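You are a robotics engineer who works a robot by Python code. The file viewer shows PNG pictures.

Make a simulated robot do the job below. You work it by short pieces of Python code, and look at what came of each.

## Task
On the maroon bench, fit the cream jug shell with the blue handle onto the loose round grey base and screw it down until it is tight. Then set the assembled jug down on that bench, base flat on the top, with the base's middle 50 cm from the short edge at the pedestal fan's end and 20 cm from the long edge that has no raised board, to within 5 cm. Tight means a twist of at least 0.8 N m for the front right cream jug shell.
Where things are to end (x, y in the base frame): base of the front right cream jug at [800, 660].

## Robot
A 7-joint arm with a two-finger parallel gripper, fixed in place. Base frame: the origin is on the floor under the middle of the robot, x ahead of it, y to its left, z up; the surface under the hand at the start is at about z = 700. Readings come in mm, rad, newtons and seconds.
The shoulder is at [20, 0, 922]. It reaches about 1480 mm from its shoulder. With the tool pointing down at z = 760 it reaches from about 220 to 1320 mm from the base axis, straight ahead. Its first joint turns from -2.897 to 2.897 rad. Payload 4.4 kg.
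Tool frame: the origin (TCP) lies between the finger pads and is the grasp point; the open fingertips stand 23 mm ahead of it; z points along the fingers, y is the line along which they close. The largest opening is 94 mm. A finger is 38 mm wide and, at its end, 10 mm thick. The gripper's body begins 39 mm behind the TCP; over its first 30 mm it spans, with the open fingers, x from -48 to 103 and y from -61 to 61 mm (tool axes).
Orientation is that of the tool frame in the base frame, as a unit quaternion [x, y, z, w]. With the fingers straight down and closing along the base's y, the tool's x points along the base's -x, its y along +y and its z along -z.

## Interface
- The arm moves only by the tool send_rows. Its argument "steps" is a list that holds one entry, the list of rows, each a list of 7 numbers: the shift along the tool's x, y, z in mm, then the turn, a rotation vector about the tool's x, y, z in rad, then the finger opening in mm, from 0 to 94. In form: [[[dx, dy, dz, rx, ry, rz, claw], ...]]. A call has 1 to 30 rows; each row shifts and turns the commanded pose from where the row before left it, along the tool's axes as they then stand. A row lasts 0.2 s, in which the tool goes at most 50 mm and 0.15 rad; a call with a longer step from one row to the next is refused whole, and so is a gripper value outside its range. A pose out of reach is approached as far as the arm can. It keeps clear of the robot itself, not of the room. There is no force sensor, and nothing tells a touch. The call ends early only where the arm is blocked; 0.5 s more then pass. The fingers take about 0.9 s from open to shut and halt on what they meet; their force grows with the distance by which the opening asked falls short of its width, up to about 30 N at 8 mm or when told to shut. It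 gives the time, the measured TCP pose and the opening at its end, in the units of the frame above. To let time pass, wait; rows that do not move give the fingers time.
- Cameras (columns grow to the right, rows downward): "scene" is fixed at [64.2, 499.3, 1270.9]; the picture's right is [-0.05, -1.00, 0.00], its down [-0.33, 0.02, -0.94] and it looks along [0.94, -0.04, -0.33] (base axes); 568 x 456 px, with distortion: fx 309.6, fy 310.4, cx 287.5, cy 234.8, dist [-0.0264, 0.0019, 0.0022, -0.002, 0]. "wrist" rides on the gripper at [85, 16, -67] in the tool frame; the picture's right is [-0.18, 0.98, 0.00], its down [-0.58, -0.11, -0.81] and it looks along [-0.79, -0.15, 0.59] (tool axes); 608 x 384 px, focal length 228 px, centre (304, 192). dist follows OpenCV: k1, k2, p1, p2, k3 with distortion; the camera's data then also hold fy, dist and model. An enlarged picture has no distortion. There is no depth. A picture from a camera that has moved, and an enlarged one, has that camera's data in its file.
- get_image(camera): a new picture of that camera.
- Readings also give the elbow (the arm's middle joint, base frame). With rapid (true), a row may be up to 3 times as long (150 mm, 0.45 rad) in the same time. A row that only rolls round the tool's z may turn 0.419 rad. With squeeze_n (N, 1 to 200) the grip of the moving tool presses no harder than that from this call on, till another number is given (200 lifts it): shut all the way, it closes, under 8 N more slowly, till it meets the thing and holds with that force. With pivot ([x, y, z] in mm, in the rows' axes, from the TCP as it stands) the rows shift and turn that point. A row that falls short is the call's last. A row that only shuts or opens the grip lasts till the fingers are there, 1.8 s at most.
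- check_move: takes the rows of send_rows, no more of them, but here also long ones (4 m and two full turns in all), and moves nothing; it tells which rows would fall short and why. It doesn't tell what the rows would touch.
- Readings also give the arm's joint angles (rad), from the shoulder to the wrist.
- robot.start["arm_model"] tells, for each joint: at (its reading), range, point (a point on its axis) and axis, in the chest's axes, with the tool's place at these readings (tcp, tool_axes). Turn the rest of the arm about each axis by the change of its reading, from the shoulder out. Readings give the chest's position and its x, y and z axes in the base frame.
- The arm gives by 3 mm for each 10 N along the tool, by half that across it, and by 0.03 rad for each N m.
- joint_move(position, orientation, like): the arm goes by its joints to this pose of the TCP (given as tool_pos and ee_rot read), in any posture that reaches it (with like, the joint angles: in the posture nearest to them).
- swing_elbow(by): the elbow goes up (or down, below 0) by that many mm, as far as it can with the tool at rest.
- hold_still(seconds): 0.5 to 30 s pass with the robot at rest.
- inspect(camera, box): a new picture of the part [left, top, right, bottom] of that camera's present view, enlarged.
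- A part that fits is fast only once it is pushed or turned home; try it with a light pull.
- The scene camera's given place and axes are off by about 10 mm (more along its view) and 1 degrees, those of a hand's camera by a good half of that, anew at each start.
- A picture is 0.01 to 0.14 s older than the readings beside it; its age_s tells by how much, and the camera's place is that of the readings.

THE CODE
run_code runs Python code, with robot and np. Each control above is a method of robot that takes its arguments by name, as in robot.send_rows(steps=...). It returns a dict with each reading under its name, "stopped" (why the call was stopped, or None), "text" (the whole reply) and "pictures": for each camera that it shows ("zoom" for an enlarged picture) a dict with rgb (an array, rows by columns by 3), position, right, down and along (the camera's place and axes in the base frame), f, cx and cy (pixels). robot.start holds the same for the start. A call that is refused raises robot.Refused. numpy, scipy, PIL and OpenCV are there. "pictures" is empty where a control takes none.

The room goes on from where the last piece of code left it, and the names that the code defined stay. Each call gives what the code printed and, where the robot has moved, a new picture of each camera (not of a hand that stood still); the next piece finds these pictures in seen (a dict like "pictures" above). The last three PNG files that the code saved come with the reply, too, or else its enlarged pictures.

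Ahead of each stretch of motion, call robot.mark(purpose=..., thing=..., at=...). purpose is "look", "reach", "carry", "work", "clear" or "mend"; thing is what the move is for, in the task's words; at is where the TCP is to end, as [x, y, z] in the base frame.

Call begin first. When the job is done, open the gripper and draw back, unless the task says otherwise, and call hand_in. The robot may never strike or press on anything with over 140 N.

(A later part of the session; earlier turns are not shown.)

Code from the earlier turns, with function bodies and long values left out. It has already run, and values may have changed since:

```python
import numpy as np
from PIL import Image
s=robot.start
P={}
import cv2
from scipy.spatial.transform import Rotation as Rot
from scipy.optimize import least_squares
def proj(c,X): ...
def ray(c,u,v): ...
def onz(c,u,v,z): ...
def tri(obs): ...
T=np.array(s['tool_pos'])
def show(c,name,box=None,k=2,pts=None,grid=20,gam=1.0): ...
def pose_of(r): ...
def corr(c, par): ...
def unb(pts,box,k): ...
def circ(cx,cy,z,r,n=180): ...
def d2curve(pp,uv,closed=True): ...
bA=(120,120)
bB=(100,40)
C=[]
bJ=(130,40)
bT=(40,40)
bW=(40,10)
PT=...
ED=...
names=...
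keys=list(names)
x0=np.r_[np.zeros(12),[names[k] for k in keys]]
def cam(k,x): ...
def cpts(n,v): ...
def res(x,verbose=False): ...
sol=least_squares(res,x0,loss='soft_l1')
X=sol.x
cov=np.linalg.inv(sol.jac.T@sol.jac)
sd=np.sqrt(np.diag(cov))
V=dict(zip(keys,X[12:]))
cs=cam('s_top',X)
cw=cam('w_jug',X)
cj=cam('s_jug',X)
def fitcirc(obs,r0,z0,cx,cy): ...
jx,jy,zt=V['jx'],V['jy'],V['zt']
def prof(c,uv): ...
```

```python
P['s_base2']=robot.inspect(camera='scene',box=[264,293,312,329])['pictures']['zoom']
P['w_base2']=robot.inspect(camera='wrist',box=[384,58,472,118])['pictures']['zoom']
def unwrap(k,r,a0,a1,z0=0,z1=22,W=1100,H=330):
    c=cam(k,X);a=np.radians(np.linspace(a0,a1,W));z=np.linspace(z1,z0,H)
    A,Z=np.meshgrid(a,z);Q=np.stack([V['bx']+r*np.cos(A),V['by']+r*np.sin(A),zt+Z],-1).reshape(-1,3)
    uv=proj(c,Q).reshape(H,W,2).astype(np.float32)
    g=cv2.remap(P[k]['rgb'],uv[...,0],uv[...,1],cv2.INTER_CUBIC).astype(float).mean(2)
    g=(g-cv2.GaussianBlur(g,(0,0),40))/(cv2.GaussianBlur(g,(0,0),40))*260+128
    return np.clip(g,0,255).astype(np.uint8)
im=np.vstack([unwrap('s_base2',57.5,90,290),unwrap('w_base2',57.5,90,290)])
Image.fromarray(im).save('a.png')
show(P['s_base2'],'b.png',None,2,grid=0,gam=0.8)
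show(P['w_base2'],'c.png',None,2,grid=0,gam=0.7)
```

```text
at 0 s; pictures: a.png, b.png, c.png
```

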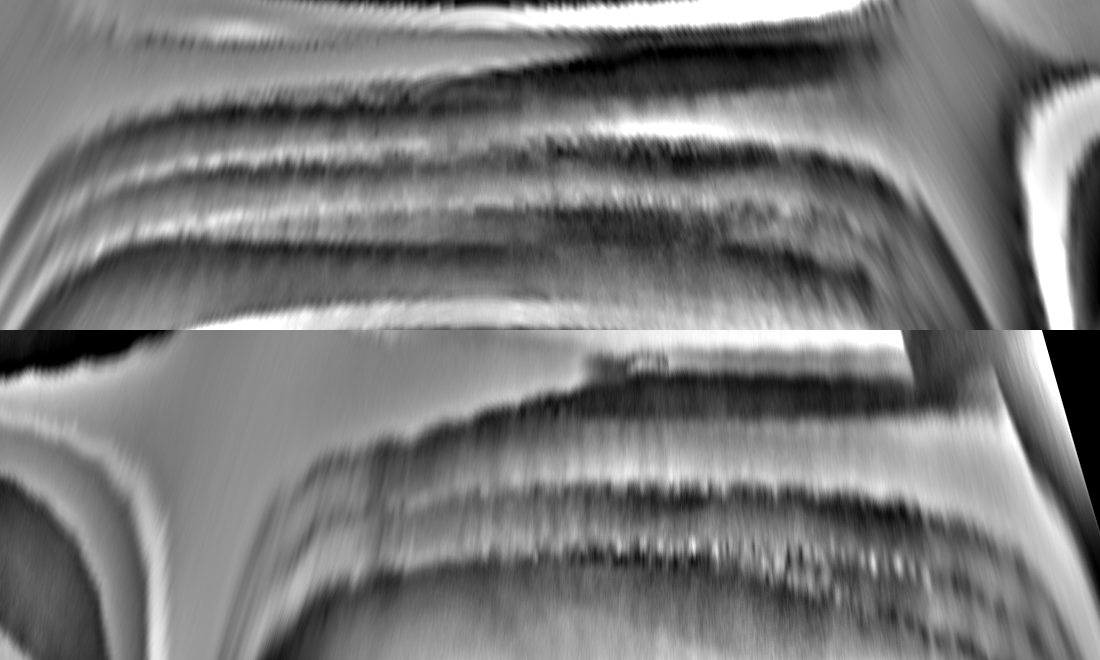

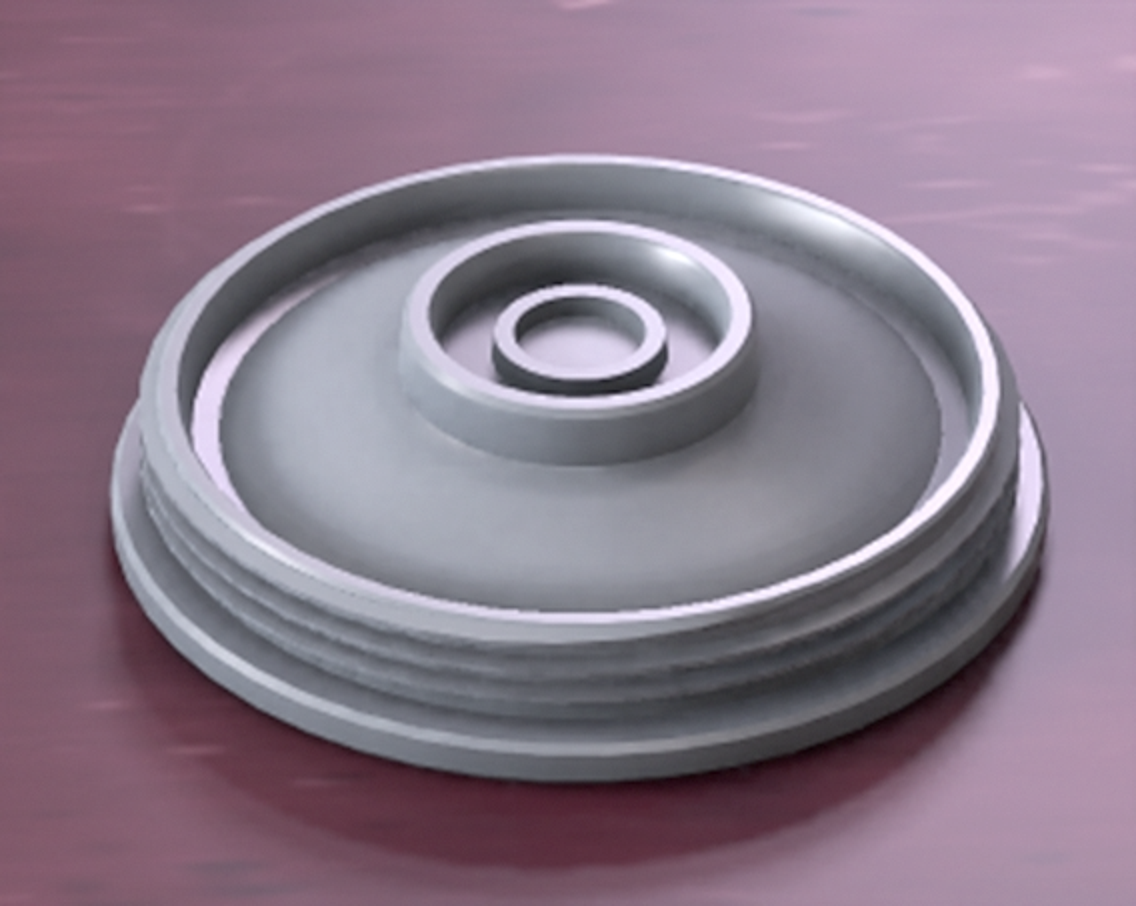

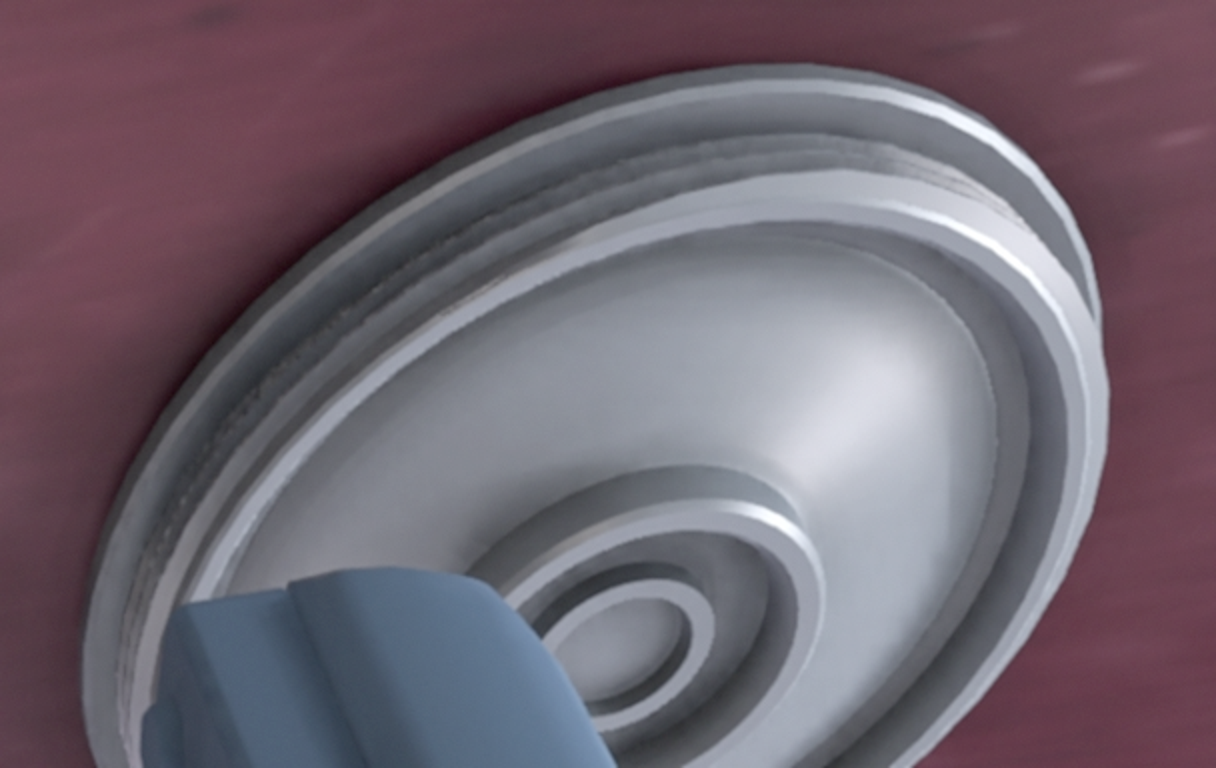

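```python
R0=Rot.from_quat([0,1,0,0]).as_matrix()
def Rpsi(psi): return R0@Rot.from_rotvec([0,0,psi]).as_matrix()   # psi>0: clockwise from above
cmd=dict(p=np.array(s['tool_pos'],float),psi=0.0,w=94.0)
def ease(n,a=0.25):
    t=(np.arange(n)+.5)/n;v=np.minimum(1,np.minimum(t,1-t)/a);return np.cumsum(v)/v.sum()
def rows_for(pts,c=None):
    c=dict(c or cmd);rows=[]
    for p,psi,w in pts:
        p=np.array(p,float);d=Rpsi(c['psi']).T@(p-c['p'])
        rows.append([*map(float,d),0.0,0.0,float(psi-c['psi']),float(w)]);c=dict(p=p,psi=psi,w=w)
    return rows,c
def psi_of(r,near):
    M=R0.T@Rot.from_quat(r['ee_rot']).as_matrix();a=np.arctan2(M[1,0]-M[0,1],M[0,0]+M[1,1]);return near+(a-near+np.pi)%(2*np.pi)-np.pi
def report(r):
    p,M=pose_of(r)
    print('t',r['t'],'pos',p,'pos-cmd',(p-cmd['p']).round(1),'psi',round(psi_of(r,cmd['psi']),4),'psi lag',round(cmd['psi']-psi_of(r,cmd['psi']),4),'tool z',M[:,2].round(4),'w',r['gripper_width'],'q',r['joint angles'],'stopped',r['stopped'])
LOG=[]
def go(pts,**kw):
    global cmd,last
    rows,c=rows_for(pts);r=robot.send_rows(steps=[rows],**kw);cmd=c;last=r;LOG.append((dict(cmd),r));report(r);return r
def line(p,psi=None,w=None,n=10,a=0.25):
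    psi=cmd['psi'] if psi is None else psi;w=cmd['w'] if w is None else w;p=np.array(p,float)
    return [(cmd['p']+(p-cmd['p'])*e,cmd['psi']+(psi-cmd['psi'])*e,cmd['w']+(w-cmd['w'])*e) for e in ease(n,a)]
goal=np.array([jx,jy,1025.])
e=ease(14,0.22);p0=cmd['p']
pts=[(np.r_[p0[:2]+(goal[:2]-p0[:2])*k,p0[2]+(goal[2]-p0[2])*k+22*np.sin(np.pi*k)],-np.pi/2*k,94-(94-20)*min(1,k*1.3)) for k in e]
rows,_=rows_for(pts);print(np.abs(rows).max(0));print(robot.check_move(steps=[rows])['text'])
robot.mark(purpose='reach',thing='cream jug shell',at=goal.tolist())
r=go(pts);print(r['text'])
```

```text
[18.86823988 27.62479424  6.69351804  0.          0.          0.14381845
 92.57015458]
every row is in reach
t 3.2 pos [ 848.5    2.5 1025.1] pos-cmd [-1.4 -0.1  0.1] psi -1.575 psi lag 0.0042 tool z [-0.0014  0.0014 -1.    ] w 19.8 q [-0.002, 0.229, 0.302, 1.649, 0.005, 0.962, -1.576] stopped None
t: 3.2
tool_pos: [848.5, 2.5, 1025.1]
ee_rot: [0.709, -0.706, -0.001, 0.0]
gripper_width: 19.8
joint angles: [-0.002, 0.229, 0.302, 1.649, 0.005, 0.962, -1.576]
elbow: [308.1, -0.2, 1518.8]
joints allow a turn about the tool's z of: [4.538, -1.396]
chest position: [0.6, -0.4, 922.4]
chest axes: [[1.0, 0.0, 0.0], [0.0, 1.0, 0.0], [0.0, 0.0, 1.0]]
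at 3 s; pictures: scene, wrist
```

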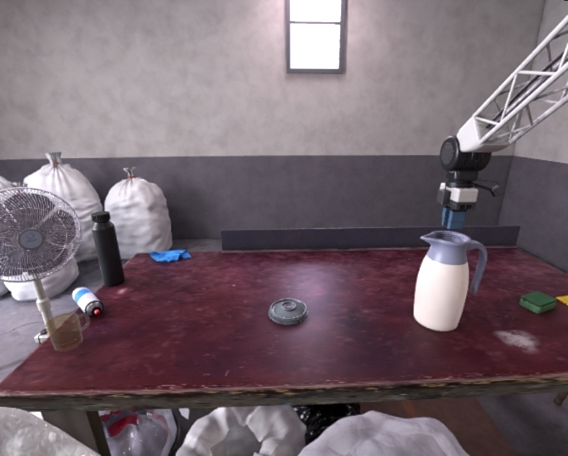

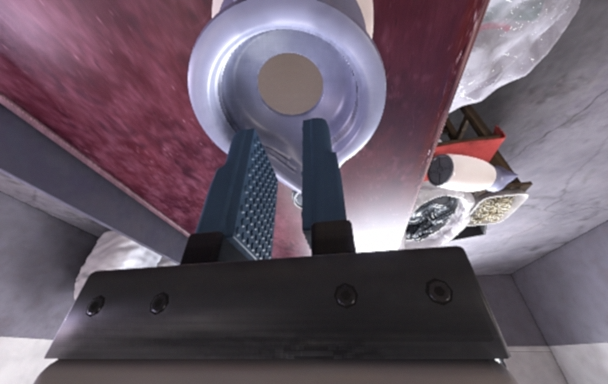

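```python
r1=r
P['w1']=seen['wrist'];P['s1']=seen['scene']
P['w1_m']=robot.inspect(camera='wrist',box=[170,0,410,215])['pictures']['zoom']
P['s1_m']=robot.inspect(camera='scene',box=[410,175,510,262])['pictures']['zoom']
show(P['w1_m'],'a.png',(60,0,560,384),2.5)
show(P['s1_m'],'b.png',(60,0,520,453),2.2)
print({k:v for k,v in P['w1_m'].items() if k!='rgb'})
```

```text
{'position': array([ 832.2,  -82.5, 1091.5]), 'right': array([-9.835e-01,  1.807e-01,  6.000e-04]), 'down': array([0.1069, 0.5791, 0.8083]), 'along': array([ 0.1457,  0.795 , -0.5888]), 'f': 406.9, 'cx': 329.0, 'cy': 342.9, 'age_s': 0.046}
at 3 s; pictures: a.png, b.png
```

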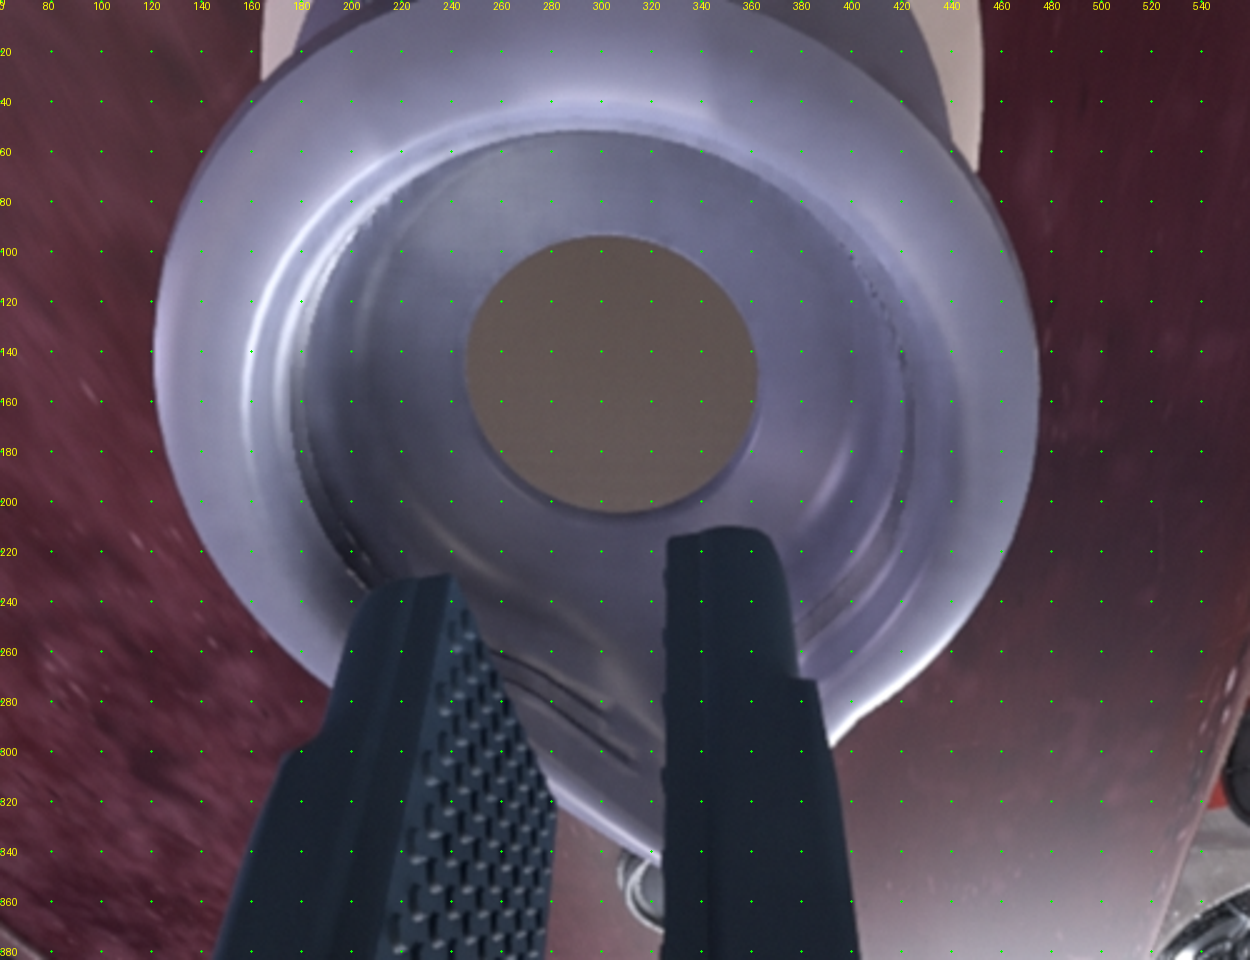

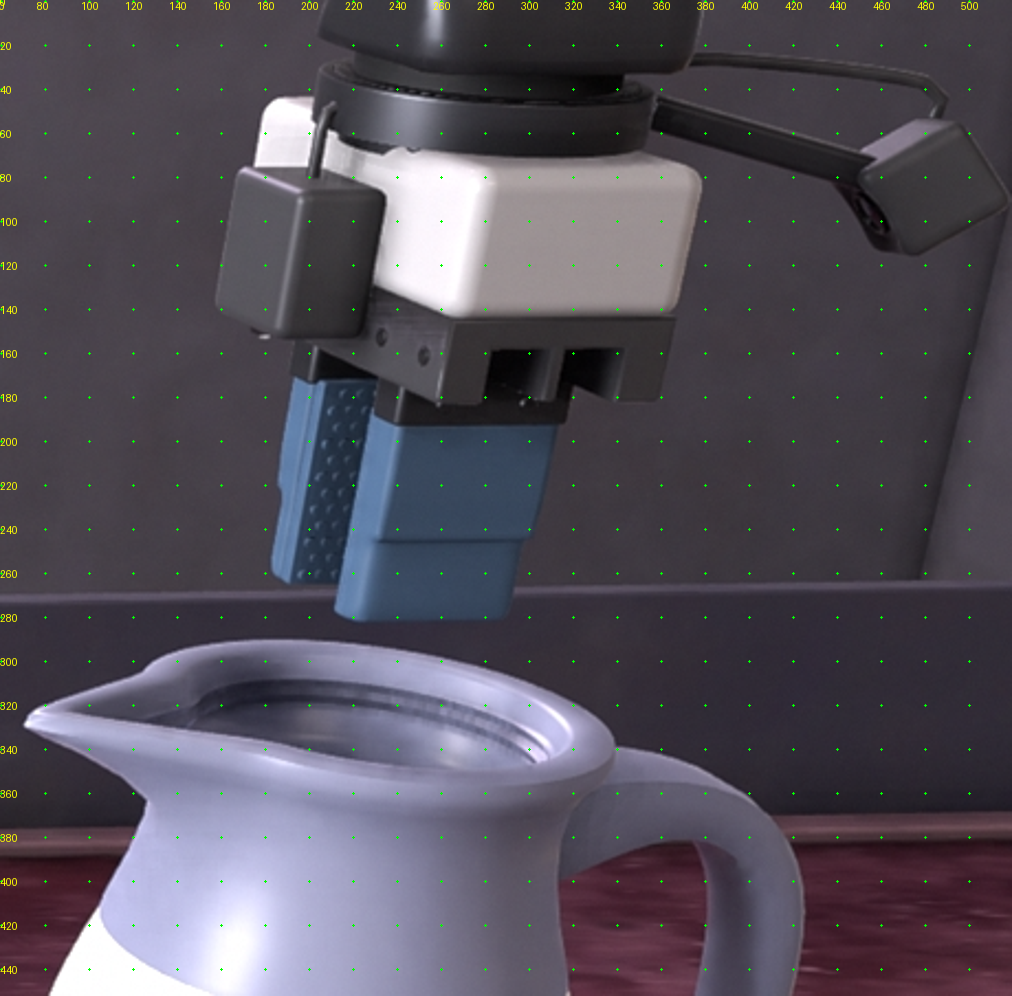

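```python
bM=(60,0)
C.append(('w1_m','j_rim',unb([(153,350),(168,230),(220,125),(300,52),(168,450),(215,565),(280,646),(325,683),(1039,380),(1020,250),(960,148),(880,68),(800,18),(1025,500),(980,600),(920,672)],bM,2.5)))
C.append(('w1_m','j_thr',unb([(603,235),(467,370),(758,372),(615,512),(500,281),(720,283),(500,457),(725,463)],bM,2.5)))
C.append(('w1_m','j_lip',unb([(590,130),(500,140),(420,176),(700,149),(780,190),(850,254),(903,350),(340,255)],bM,2.5)))
C.append(('s1_m','j_rim',unb([(175,656),(230,643),(300,640),(380,648),(460,665),(530,688),(590,720),(613,750)],(60,0),2.2)))
PT=[(k,sxy,uv,T,R0,46.9) for k,sxy,uv in PT]
T1,M1=pose_of(r1)
# tool-frame signs: (sx, sy) of the inner tip corner
PT=[(k,(-sx,sy),uv,T_,M_,h) for k,(sx,sy),uv,T_,M_,h in PT]
PT+=[('w1_m',(1,1),tuple(unb([(667,537)],bM,2.5)[0]),T1,M1,9.95),('w1_m',(1,-1),tuple(unb([(453,574)],bM,2.5)[0]),T1,M1,9.95),
     ('s1_m',(-1,-1),tuple(unb([(291,583)],(60,0),2.2)[0]),T1,M1,9.95)]
ED.append(('w1','near',[(490,0),(455,95),(420,190)]))
names=dict(V);names.update(j_thr_r=22,j_thr_z=235,j_lip_r=35,j_lip_z=262)
keys=list(names);x0=np.r_[X[:12],[names[k] for k in keys]]
def res(x,verbose=False):
    v=dict(zip(keys,x[12:]));out=[x[:3]/0.7,x[3:6]/8,x[6:9]/0.4,x[9:12]/5,[(v['zt']-700)/3,(v['fw']-19)/.7,(v['fz']-23)/.7,(v['xn']-600)/6,(v['yl']-1160)/6]]
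    for k,n,uv in C:
        r=d2curve(proj(cam(k,x),cpts(n,v)),uv);out.append(r/(1.0 if n not in('j_rim','j_lip') else 2.5))
        if verbose:print(k,n,r.round(1))
    for k,(sx,sy),uv,T_,M_,h in PT:
        r=proj(cam(k,x),T_+M_@[sx*v['fw'],sy*h,v['fz']])[0]-uv;out.append(r/1.5)
        if verbose:print(k,sx,sy,r.round(1))
    for k,n,uv in ED:
        c=cam(k,x);r=np.array([onz(c,*p,v['zt']-2)[0]-v['xn'] if n=='near' else onz(c,*p,v['zt']-2)[1]-v['yl'] for p in uv]);out.append(r/4)
        if verbose:print(k,n,r.round(1))
    return np.concatenate(out)
def solve(x0,verbose=True):
    global X,V
    sol=least_squares(res,x0,loss='soft_l1');X=sol.x;res(X,verbose)
    sd=np.sqrt(np.diag(np.linalg.inv(sol.jac.T@sol.jac)));V=dict(zip(keys,X[12:]))
    print(X[:12].round(2));print(', '.join(f'{k}={V[k]:.1f}±{e:.1f}' for k,e in zip(keys,sd[12:])))
solve(x0)
c=cam('w1_m',X)
show(P['w1_m'],'a.png',(60,0,560,384),2.5,grid=0,pts=[proj(c,cpts(n,V)[::2]) for n in('j_rim','j_thr','j_lip')])
```

```text
s_base b_bot [ 1.   1.5  0.7 -0.4 -0.7 -0.9 -0.8  0.7  2.3  3.6  2.4]
s_base b_in [-0.5  0.3  1.1 -1.1  0.2 -0.5 -0.3 -0.  -0.6  0.7 -1.1  0.4 -0.7]
s_base b_hub [-0.3  1.1 -0.6 -0.7]
s_base b_sm [-0.2 -0.2 -0.5 -0.1]
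w_base b_bot [ 0.1 -0.7 -0.  -1.8 -3.6 -0.3 -0.2]
w_base b_in [ 0.6 -0.6 -0.  -0.3 -0.1  0.4  1.5  0.6  0.4  1.5 -0.9]
w_base b_hub [-0.1  1.1  2.5 -1.7 -0.3]
w_base b_sm [-0.5  1.4 -0.2  0.6]
s_jug j_bot [-0.3  0.8  0.2 -0.6 -0.4 -0.2 -0.1 -0.1]
w_jug j_bot [ 0.3  0.   0.1 -0.2 -0.   0.5  0. ]
s_top j_seam [ 0.2 -0.2 -0.1 -0.3  0.   0.7  0.7  0.  -0.5 -0.3]
w_jug j_seam [ 0.7  0.1 -0.3 -0.1 -0.3 -0.1]
s_top j_rim [-0.7 -0.7 -1.2 -1.3 -0.7  0.6  1.4  1.5 -0.3]
w_jug j_rim [ 0.   0.3  0.7 -0.1 -0.4]
w1_m j_rim [ 0.9 -0.6 -1.5  0.9  1.3 -0.5 -0.9 -0.5  1.5 -1.8 -0.8 -0.2  0.6  1.1
  0.2 -0.4]
w1_m j_thr [ 0.7 -0.4 -0.6  0.3  0.2 -0.5 -0.4  0.7]
w1_m j_lip [ 0.1 -0.4  0.  -0.   0.2 -0.1 -0.8  0.9]
s1_m j_rim [ 0.7 -0.5 -1.3 -0.9  0.1  1.   1.8  0.5]
s_grip 1 1 [1.4 0.4]
s_grip 1 -1 [-1.2 -0.7]
s_grip -1 -1 [-1.7  0. ]
w_jug 1 -1 [2.4 1. ]
w_jug -1 -1 [1.3 1. ]
w_base 1 1 [0.3 0.5]
w1_m 1 1 [-4.6 -1.9]
w1_m 1 -1 [-0.9 -3. ]
s1_m -1 -1 [2.9 0.2]
e1 near [ 6.6  2.  -2.2]
e3 near [ 1.2 -0.3 -1.2]
e1 left [-0.9 -0.6  0. ]
w1 near [-1.1 -0.8 -0.2]
[-0.32 -0.42  0.06  6.23  1.29 -9.19  0.15 -0.4   0.29  7.96 -2.47 13.29]
zt=700.6±0.0, bx=902.2±1.4, by=457.5±0.9, jx=848.8±0.3, jy=1.4±0.6, fw=18.0±0.4, fz=22.9±0.6, xn=602.8±1.7, yl=1156.2±3.7, b_bot_r=63.1±0.4, b_in_r=53.6±0.2, b_in_z=18.6±0.4, b_hub_r=20.0±0.2, b_hub_z=29.3±0.5, b_sm_r=8.5±0.2, b_sm_z=26.0±0.5, j_bot_r=63.2±0.8, j_seam_r=53.6±0.4, j_seam_z=208.0±0.7, j_rim_r=52.3±0.4, j_rim_z=271.0±0.9, j_thr_r=20.1±0.2, j_thr_z=243.4±1.3, j_lip_r=38.4±0.6, j_lip_z=265.3±2.3
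at 3 s; pictures: a.png
```

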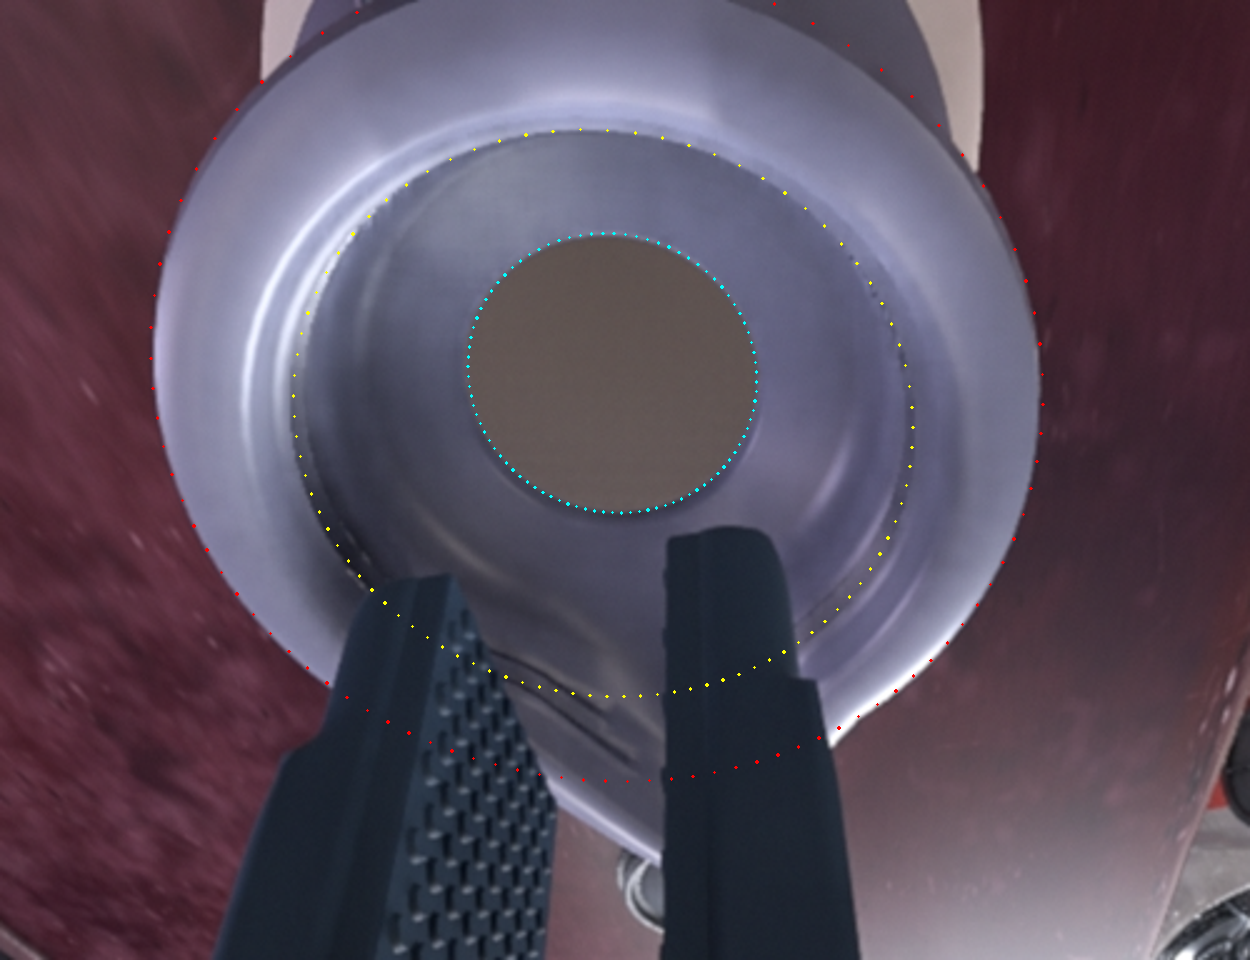

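```python
jx,jy,zt=V['jx'],V['jy'],V['zt']
g=np.array([jx+1.2,jy,974.0])
robot.mark(purpose='reach',thing='cream jug shell',at=g.tolist())
r=go(line(g,w=32,n=6,a=0.4))
if abs(r['tool_pos'][2]-g[2])<1.5:
    r=go([(g,cmd['psi'],w) for w in (39,46,53,60,60)])
P['w2']=robot.get_image(camera='wrist')['pictures']['wrist']
P['s2_m']=robot.inspect(camera='scene',box=[395,195,510,340])['pictures']['zoom']
show(P['w2'],'a.png',None,2,grid=0);show(P['s2_m'],'b.png',None,2,grid=0)
```

```text
t 4.9 pos [849.2   2.7 973.6] pos-cmd [-0.8  1.3 -0.4] psi -1.575 psi lag 0.0042 tool z [-0.0014  0.0014 -1.    ] w 32.0 q [0.0, 0.253, 0.333, 1.662, 0.003, 0.895, -1.576] stopped None
t 16.0 pos [850.1   1.4 975.9] pos-cmd [ 0.1 -0.   1.9] psi -1.5736 psi lag 0.0028 tool z [-0.0057  0.0113 -0.9999] w 46.6 q [0.0, 0.255, 0.332, 1.66, 0.012, 0.901, -1.583] stopped None
at 16 s; pictures: scene, wrist, a.png, b.png
```

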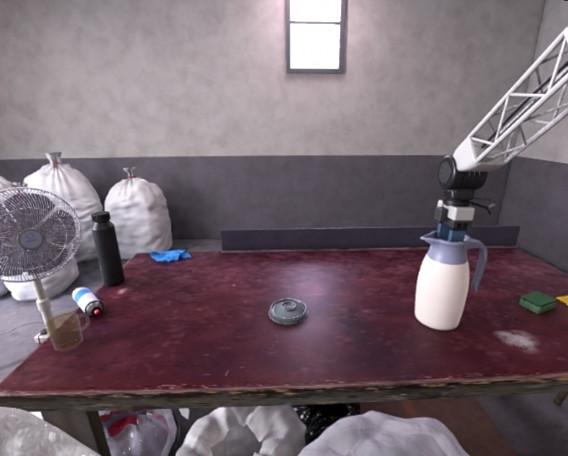

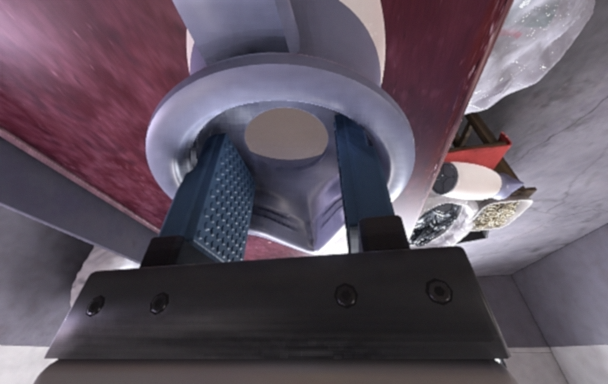

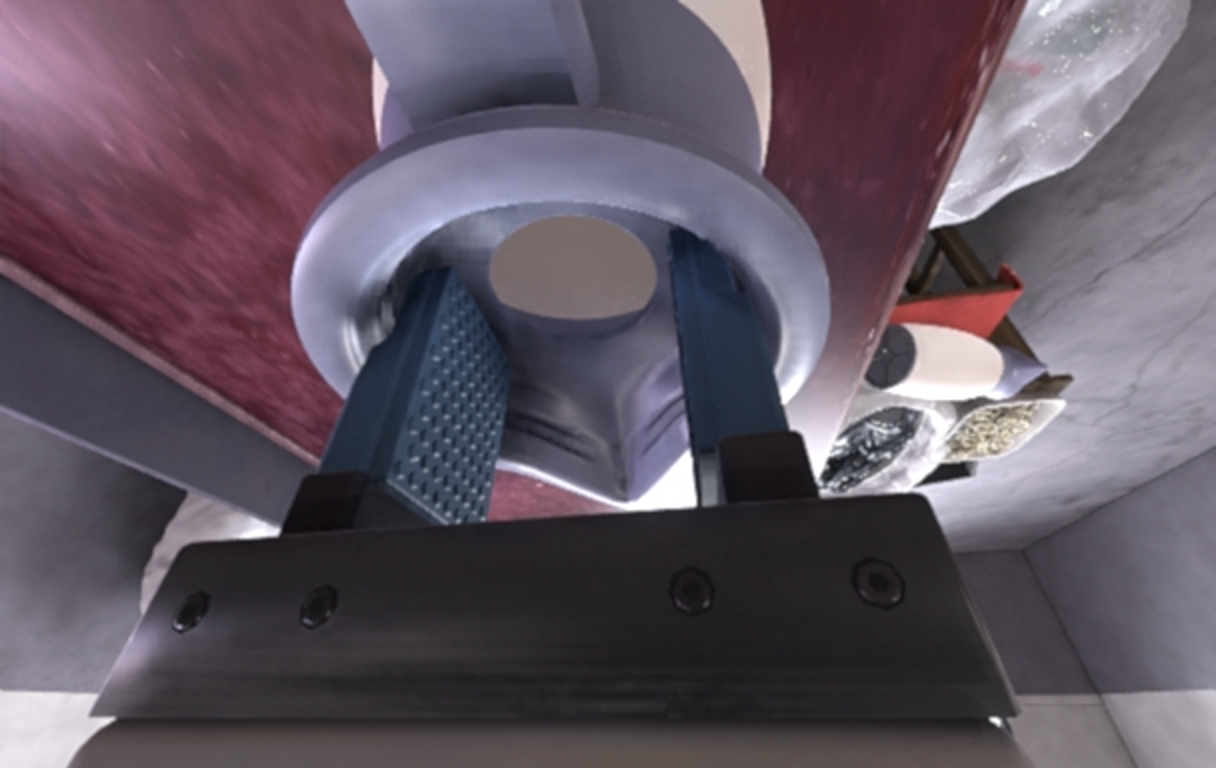

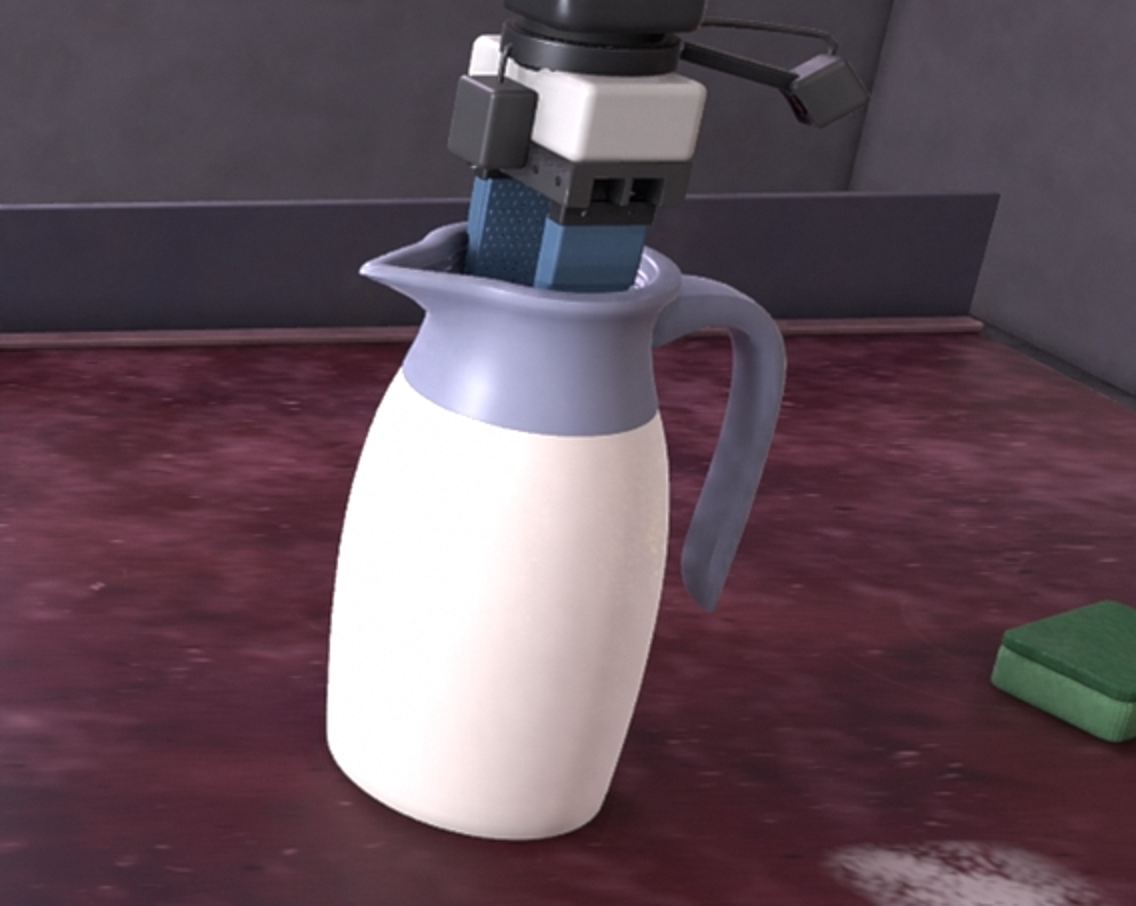

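```python
from scipy import ndimage as ndi
from scipy.interpolate import CubicSpline
def cream_contour(c,seed=None):
    a=c['rgb'].astype(float);g=cv2.GaussianBlur(a,(0,0),0.6)
    m=((g[...,1]>125)&(g[...,0]-g[...,2]>-6)&(g[...,0]-g[...,1]<45)).astype(np.uint8)
    m=cv2.morphologyEx(m,cv2.MORPH_OPEN,np.ones((5,5),np.uint8))
    n,l,st,_=cv2.connectedComponentsWithStats(m);i=1+st[1:,4].argmax() if seed is None else l[seed[1],seed[0]]
    m=ndi.binary_fill_holes(l==i).astype(np.uint8)
    ct=max(cv2.findContours(m,cv2.RETR_EXTERNAL,cv2.CHAIN_APPROX_NONE)[0],key=len)[:,0].astype(float)
    sm=ndi.gaussian_filter1d(ct,4,axis=0,mode='wrap');t=np.roll(sm,-2,0)-np.roll(sm,2,0);t/=np.linalg.norm(t,axis=1)[:,None]
    nr=np.stack([-t[:,1],t[:,0]],1)
    if ((sm-sm.mean(0))*nr).sum()<0:nr=-nr
    lum=g[...,0]*.4+g[...,1]*.6;o=np.arange(-4,4.01,.25);out=[];seam=[]
    for p,nn in zip(sm[::4],nr[::4]):
        if p[0]<6 or p[1]<6 or p[0]>a.shape[1]-7 or p[1]>a.shape[0]-7: continue
        q=p+o[:,None]*nn;v=ndi.map_coordinates(lum,[q[:,1],q[:,0]],order=3 if False else 1);d=-np.gradient(ndi.gaussian_filter1d(v,2))
        w=np.clip(d-0.5*d.max(),0,None)
        if w.sum()<=0: continue
        out.append(p+nn*(w@o)/w.sum());qq=(p+4*nn).round().astype(int);col=g[qq[1],qq[0]]
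        seam.append(col[2]>col[0]+8 and col[2]>85 and nn[1]<-0.5)
    return np.array(out),np.array(seam)
ZK=np.array([0,30,60,90,120,150,180,208.]);ZS=np.linspace(0,208,105)
def rays(c,uv):
    d=((uv[:,0:1]-c['cx'])/c['f'])*c['right']+((uv[:,1:2]-c['cy'])/c['f'])*c['down']+c['along'];return d/np.linalg.norm(d,axis=1)[:,None]
def jugR(tx,ty): return Rot.from_rotvec([-ty,tx,0]).as_matrix()  # axis=(tx,ty,1)
def sil_res(c,uv,seam,B,Rj,rk):
    rr=CubicSpline(ZK,rk)(ZS);o=Rj.T@(c['position']-B);d=rays(c,uv)@Rj
    t=(ZS[None]-o[2])/d[:,2:3];rho=np.hypot(o[0]+t*d[:,0:1],o[1]+t*d[:,1:2])
    e=(rho-rr[None]);out=e.min(1);sn=np.abs(d[:,2])
    out=np.where(e.argmin(1)==0,out*np.maximum(sn,.6),out)
    return np.where(seam,e[:,-1]*sn,out)
uv0,sm0=cream_contour(P['s_jug']);c0=cam('s_jug',X)
o=least_squares(lambda p:sil_res(c0,uv0,sm0,np.array([p[8],p[9],p[10]]),np.eye(3),p[:8]),[63.3,66,68,69.5,69.3,67,62,53.6,jx,jy,zt],loss='soft_l1',f_scale=.3)
print('free',o.x.round(1),np.median(abs(o.fun)))
o=least_squares(lambda p:sil_res(c0,uv0,sm0,np.array([jx,jy,zt]),np.eye(3),p),o.x[:8],loss='soft_l1',f_scale=.3);RK=o.x;print(RK.round(1),np.median(abs(o.fun)))
def jug_pose(k,p0,extra=[],save=None,seed=None):
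    uv,sm=cream_contour(P[k],seed);c=cam(k,X)
    def f(p):
        B=p[:3];Rj=jugR(p[3],p[4]);out=[sil_res(c,uv,sm,B,Rj,RK)]
        for e in extra: out.append(np.atleast_1d(e(B,Rj)))
        return np.concatenate(out)
    o=least_squares(f,p0,loss='soft_l1',f_scale=.3,x_scale=[1,1,1,.005,.005]);p=o.x
    top=p[:3]+jugR(p[3],p[4])@[0,0,250]
    print(k,'bottom',p[:3].round(1),'tilt',p[3:].round(4),'axis at 250',top.round(1),'med res',np.median(abs(o.fun)).round(2))
    if save: show(P[k],save,None,2,grid=0,pts=[uv[~sm],uv[sm],proj(c,circ(0,0,0,RK[0],60)@jugR(p[3],p[4]).T+p[:3]),proj(c,circ(0,0,271,52.3,60)@jugR(p[3],p[4]).T+p[:3])])
    return p
jug_pose('s_jug',[jx,jy,zt,0,0],save='a.png')
uvt=np.array([(572,215),(489,270),(657,270),(573,319),(515,233),(632,235),(515,305),(632,304)])/2-.5
uvr=np.array([(291,285),(310,220),(305,340),(335,385),(830,290),(812,225),(815,355),(790,400)])/2-.5
cw=cam('w2',X)
ex=[lambda B,Rj:d2curve(proj(cw,circ(0,0,V['j_thr_z'],V['j_thr_r'])@Rj.T+B),uvt),lambda B,Rj:.5*d2curve(proj(cw,circ(0,0,271,52.3)@Rj.T+B),uvr)]
jug_pose('s2_m',[jx,jy,zt,0,0])
p2=jug_pose('s2_m',[jx,jy,zt,0,0],ex,save='b.png')
P['w2_m']=robot.inspect(camera='wrist',box=[150,60,420,260])['pictures']['zoom'];show(P['w2_m'],'c.png',None,2,grid=0,gam=.75)
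```

```text
free [ 6.360e+01  6.670e+01  6.860e+01  6.970e+01  6.950e+01  6.710e+01
  6.230e+01  5.310e+01  8.518e+02 -3.000e-01  6.992e+02] 0.05645580719492216
[62.6 66.5 68.3 69.4 69.2 66.9 62.  52.9] 0.12207422690850933
s_jug bottom [848.8   1.5 700.8] tilt [-0.0006  0.0013] axis at 250 [848.6   1.8 950.8] med res 0.07
s2_m bottom [852.9  -4.3 702.6] tilt [-0.0169  0.025 ] axis at 250 [848.6   2.  952.5] med res 0.08
s2_m bottom [853.7  -4.7 701.8] tilt [-0.015  0.022] axis at 250 [8.500e+02 8.000e-01 9.517e+02] med res 0.12
at 18 s; pictures: a.png, b.png, c.png
```

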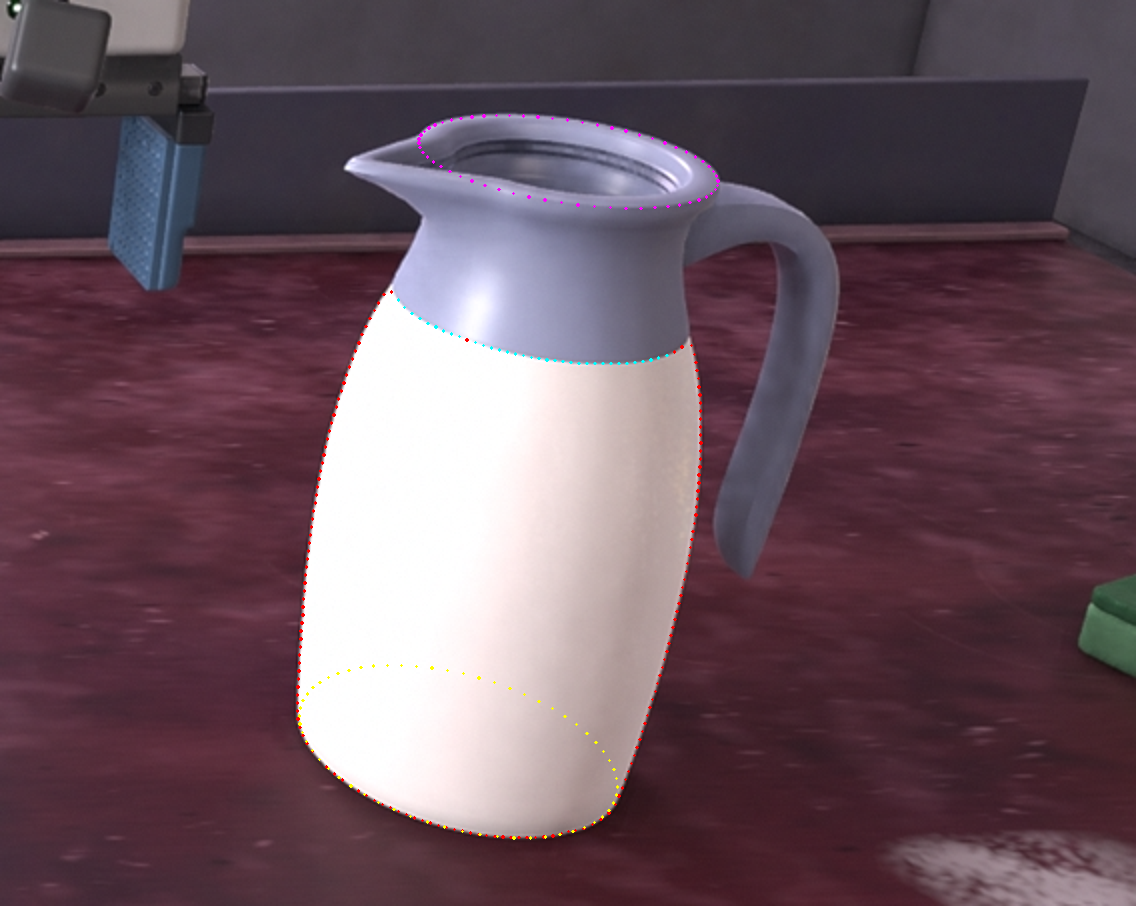

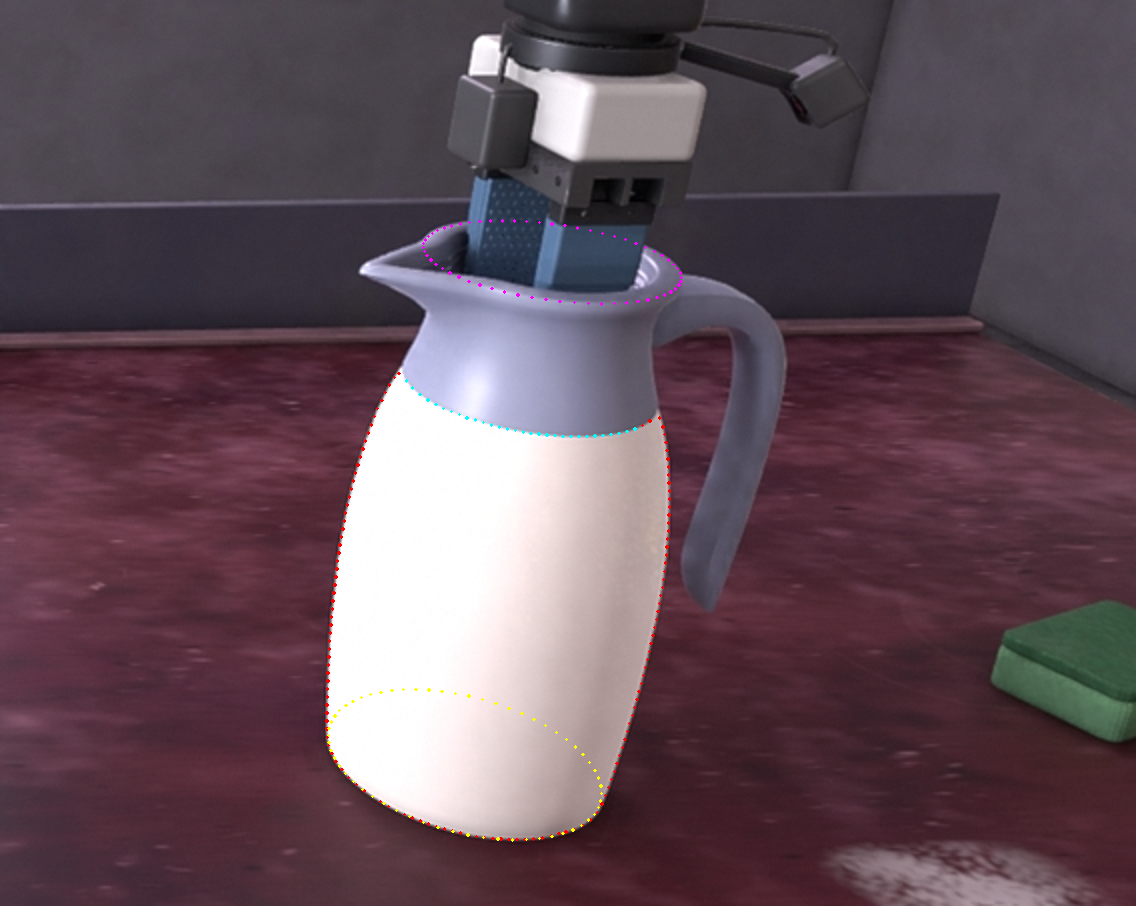

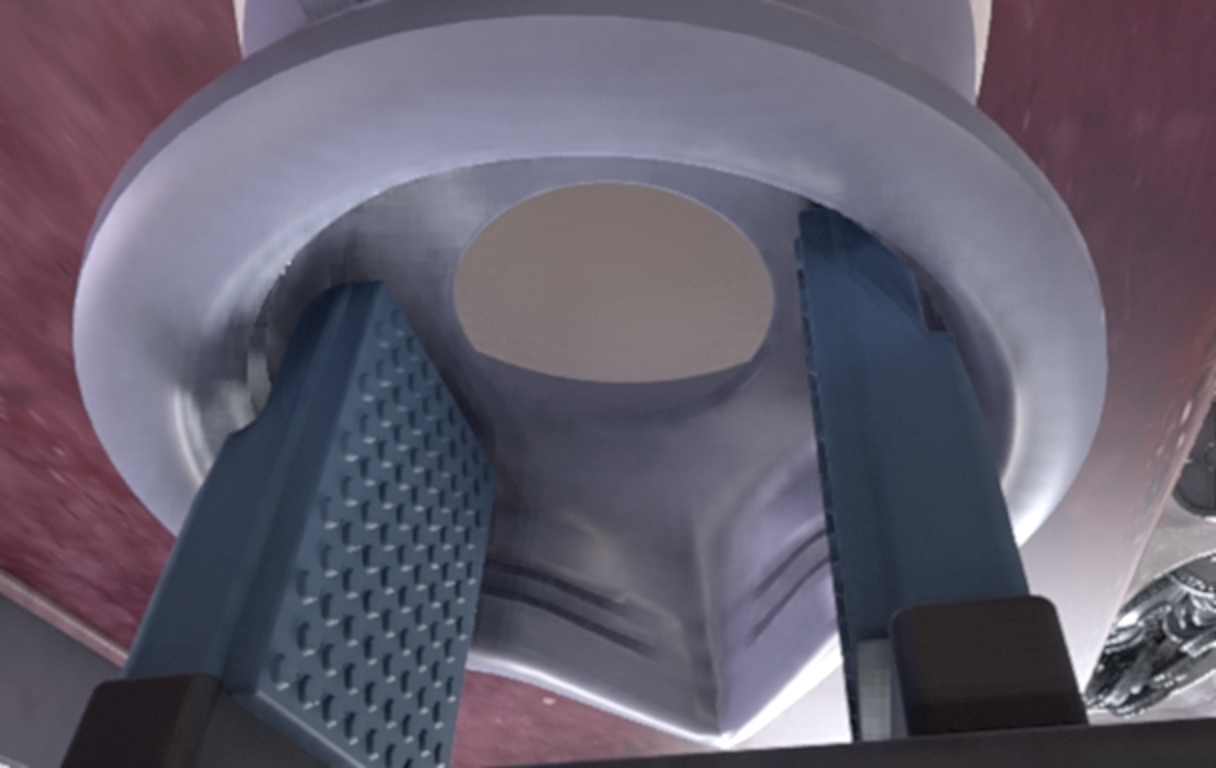

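```python
g=cmd['p']+[0,0,14]
robot.mark(purpose='carry',thing='cream jug shell',at=g.tolist())
r=go(line(g,n=4,a=0.5))
P['s3_m']=robot.inspect(camera='scene',box=[395,195,510,340])['pictures']['zoom']
p3=jug_pose('s3_m',p2+[0,0,12,0,0],save='b.png')
P['w3_m']=robot.inspect(camera='wrist',box=[150,60,420,260])['pictures']['zoom'];show(P['w3_m'],'c.png',None,2,grid=0,gam=.75)
```

```text
t 19.4 pos [848.8   0.  986.8] pos-cmd [-1.2 -1.4 -1.2] psi -1.5765 psi lag 0.0057 tool z [-0.0014  0.0042 -1.    ] w 46.6 q [0.0, 0.246, 0.326, 1.658, 0.005, 0.913, -1.578] stopped None
s3_m bottom [853.   -6.6 714.2] tilt [-0.0187  0.0306] axis at 250 [848.3   1.1 964.1] med res 0.08
at 20 s; pictures: scene, wrist, b.png, c.png
```

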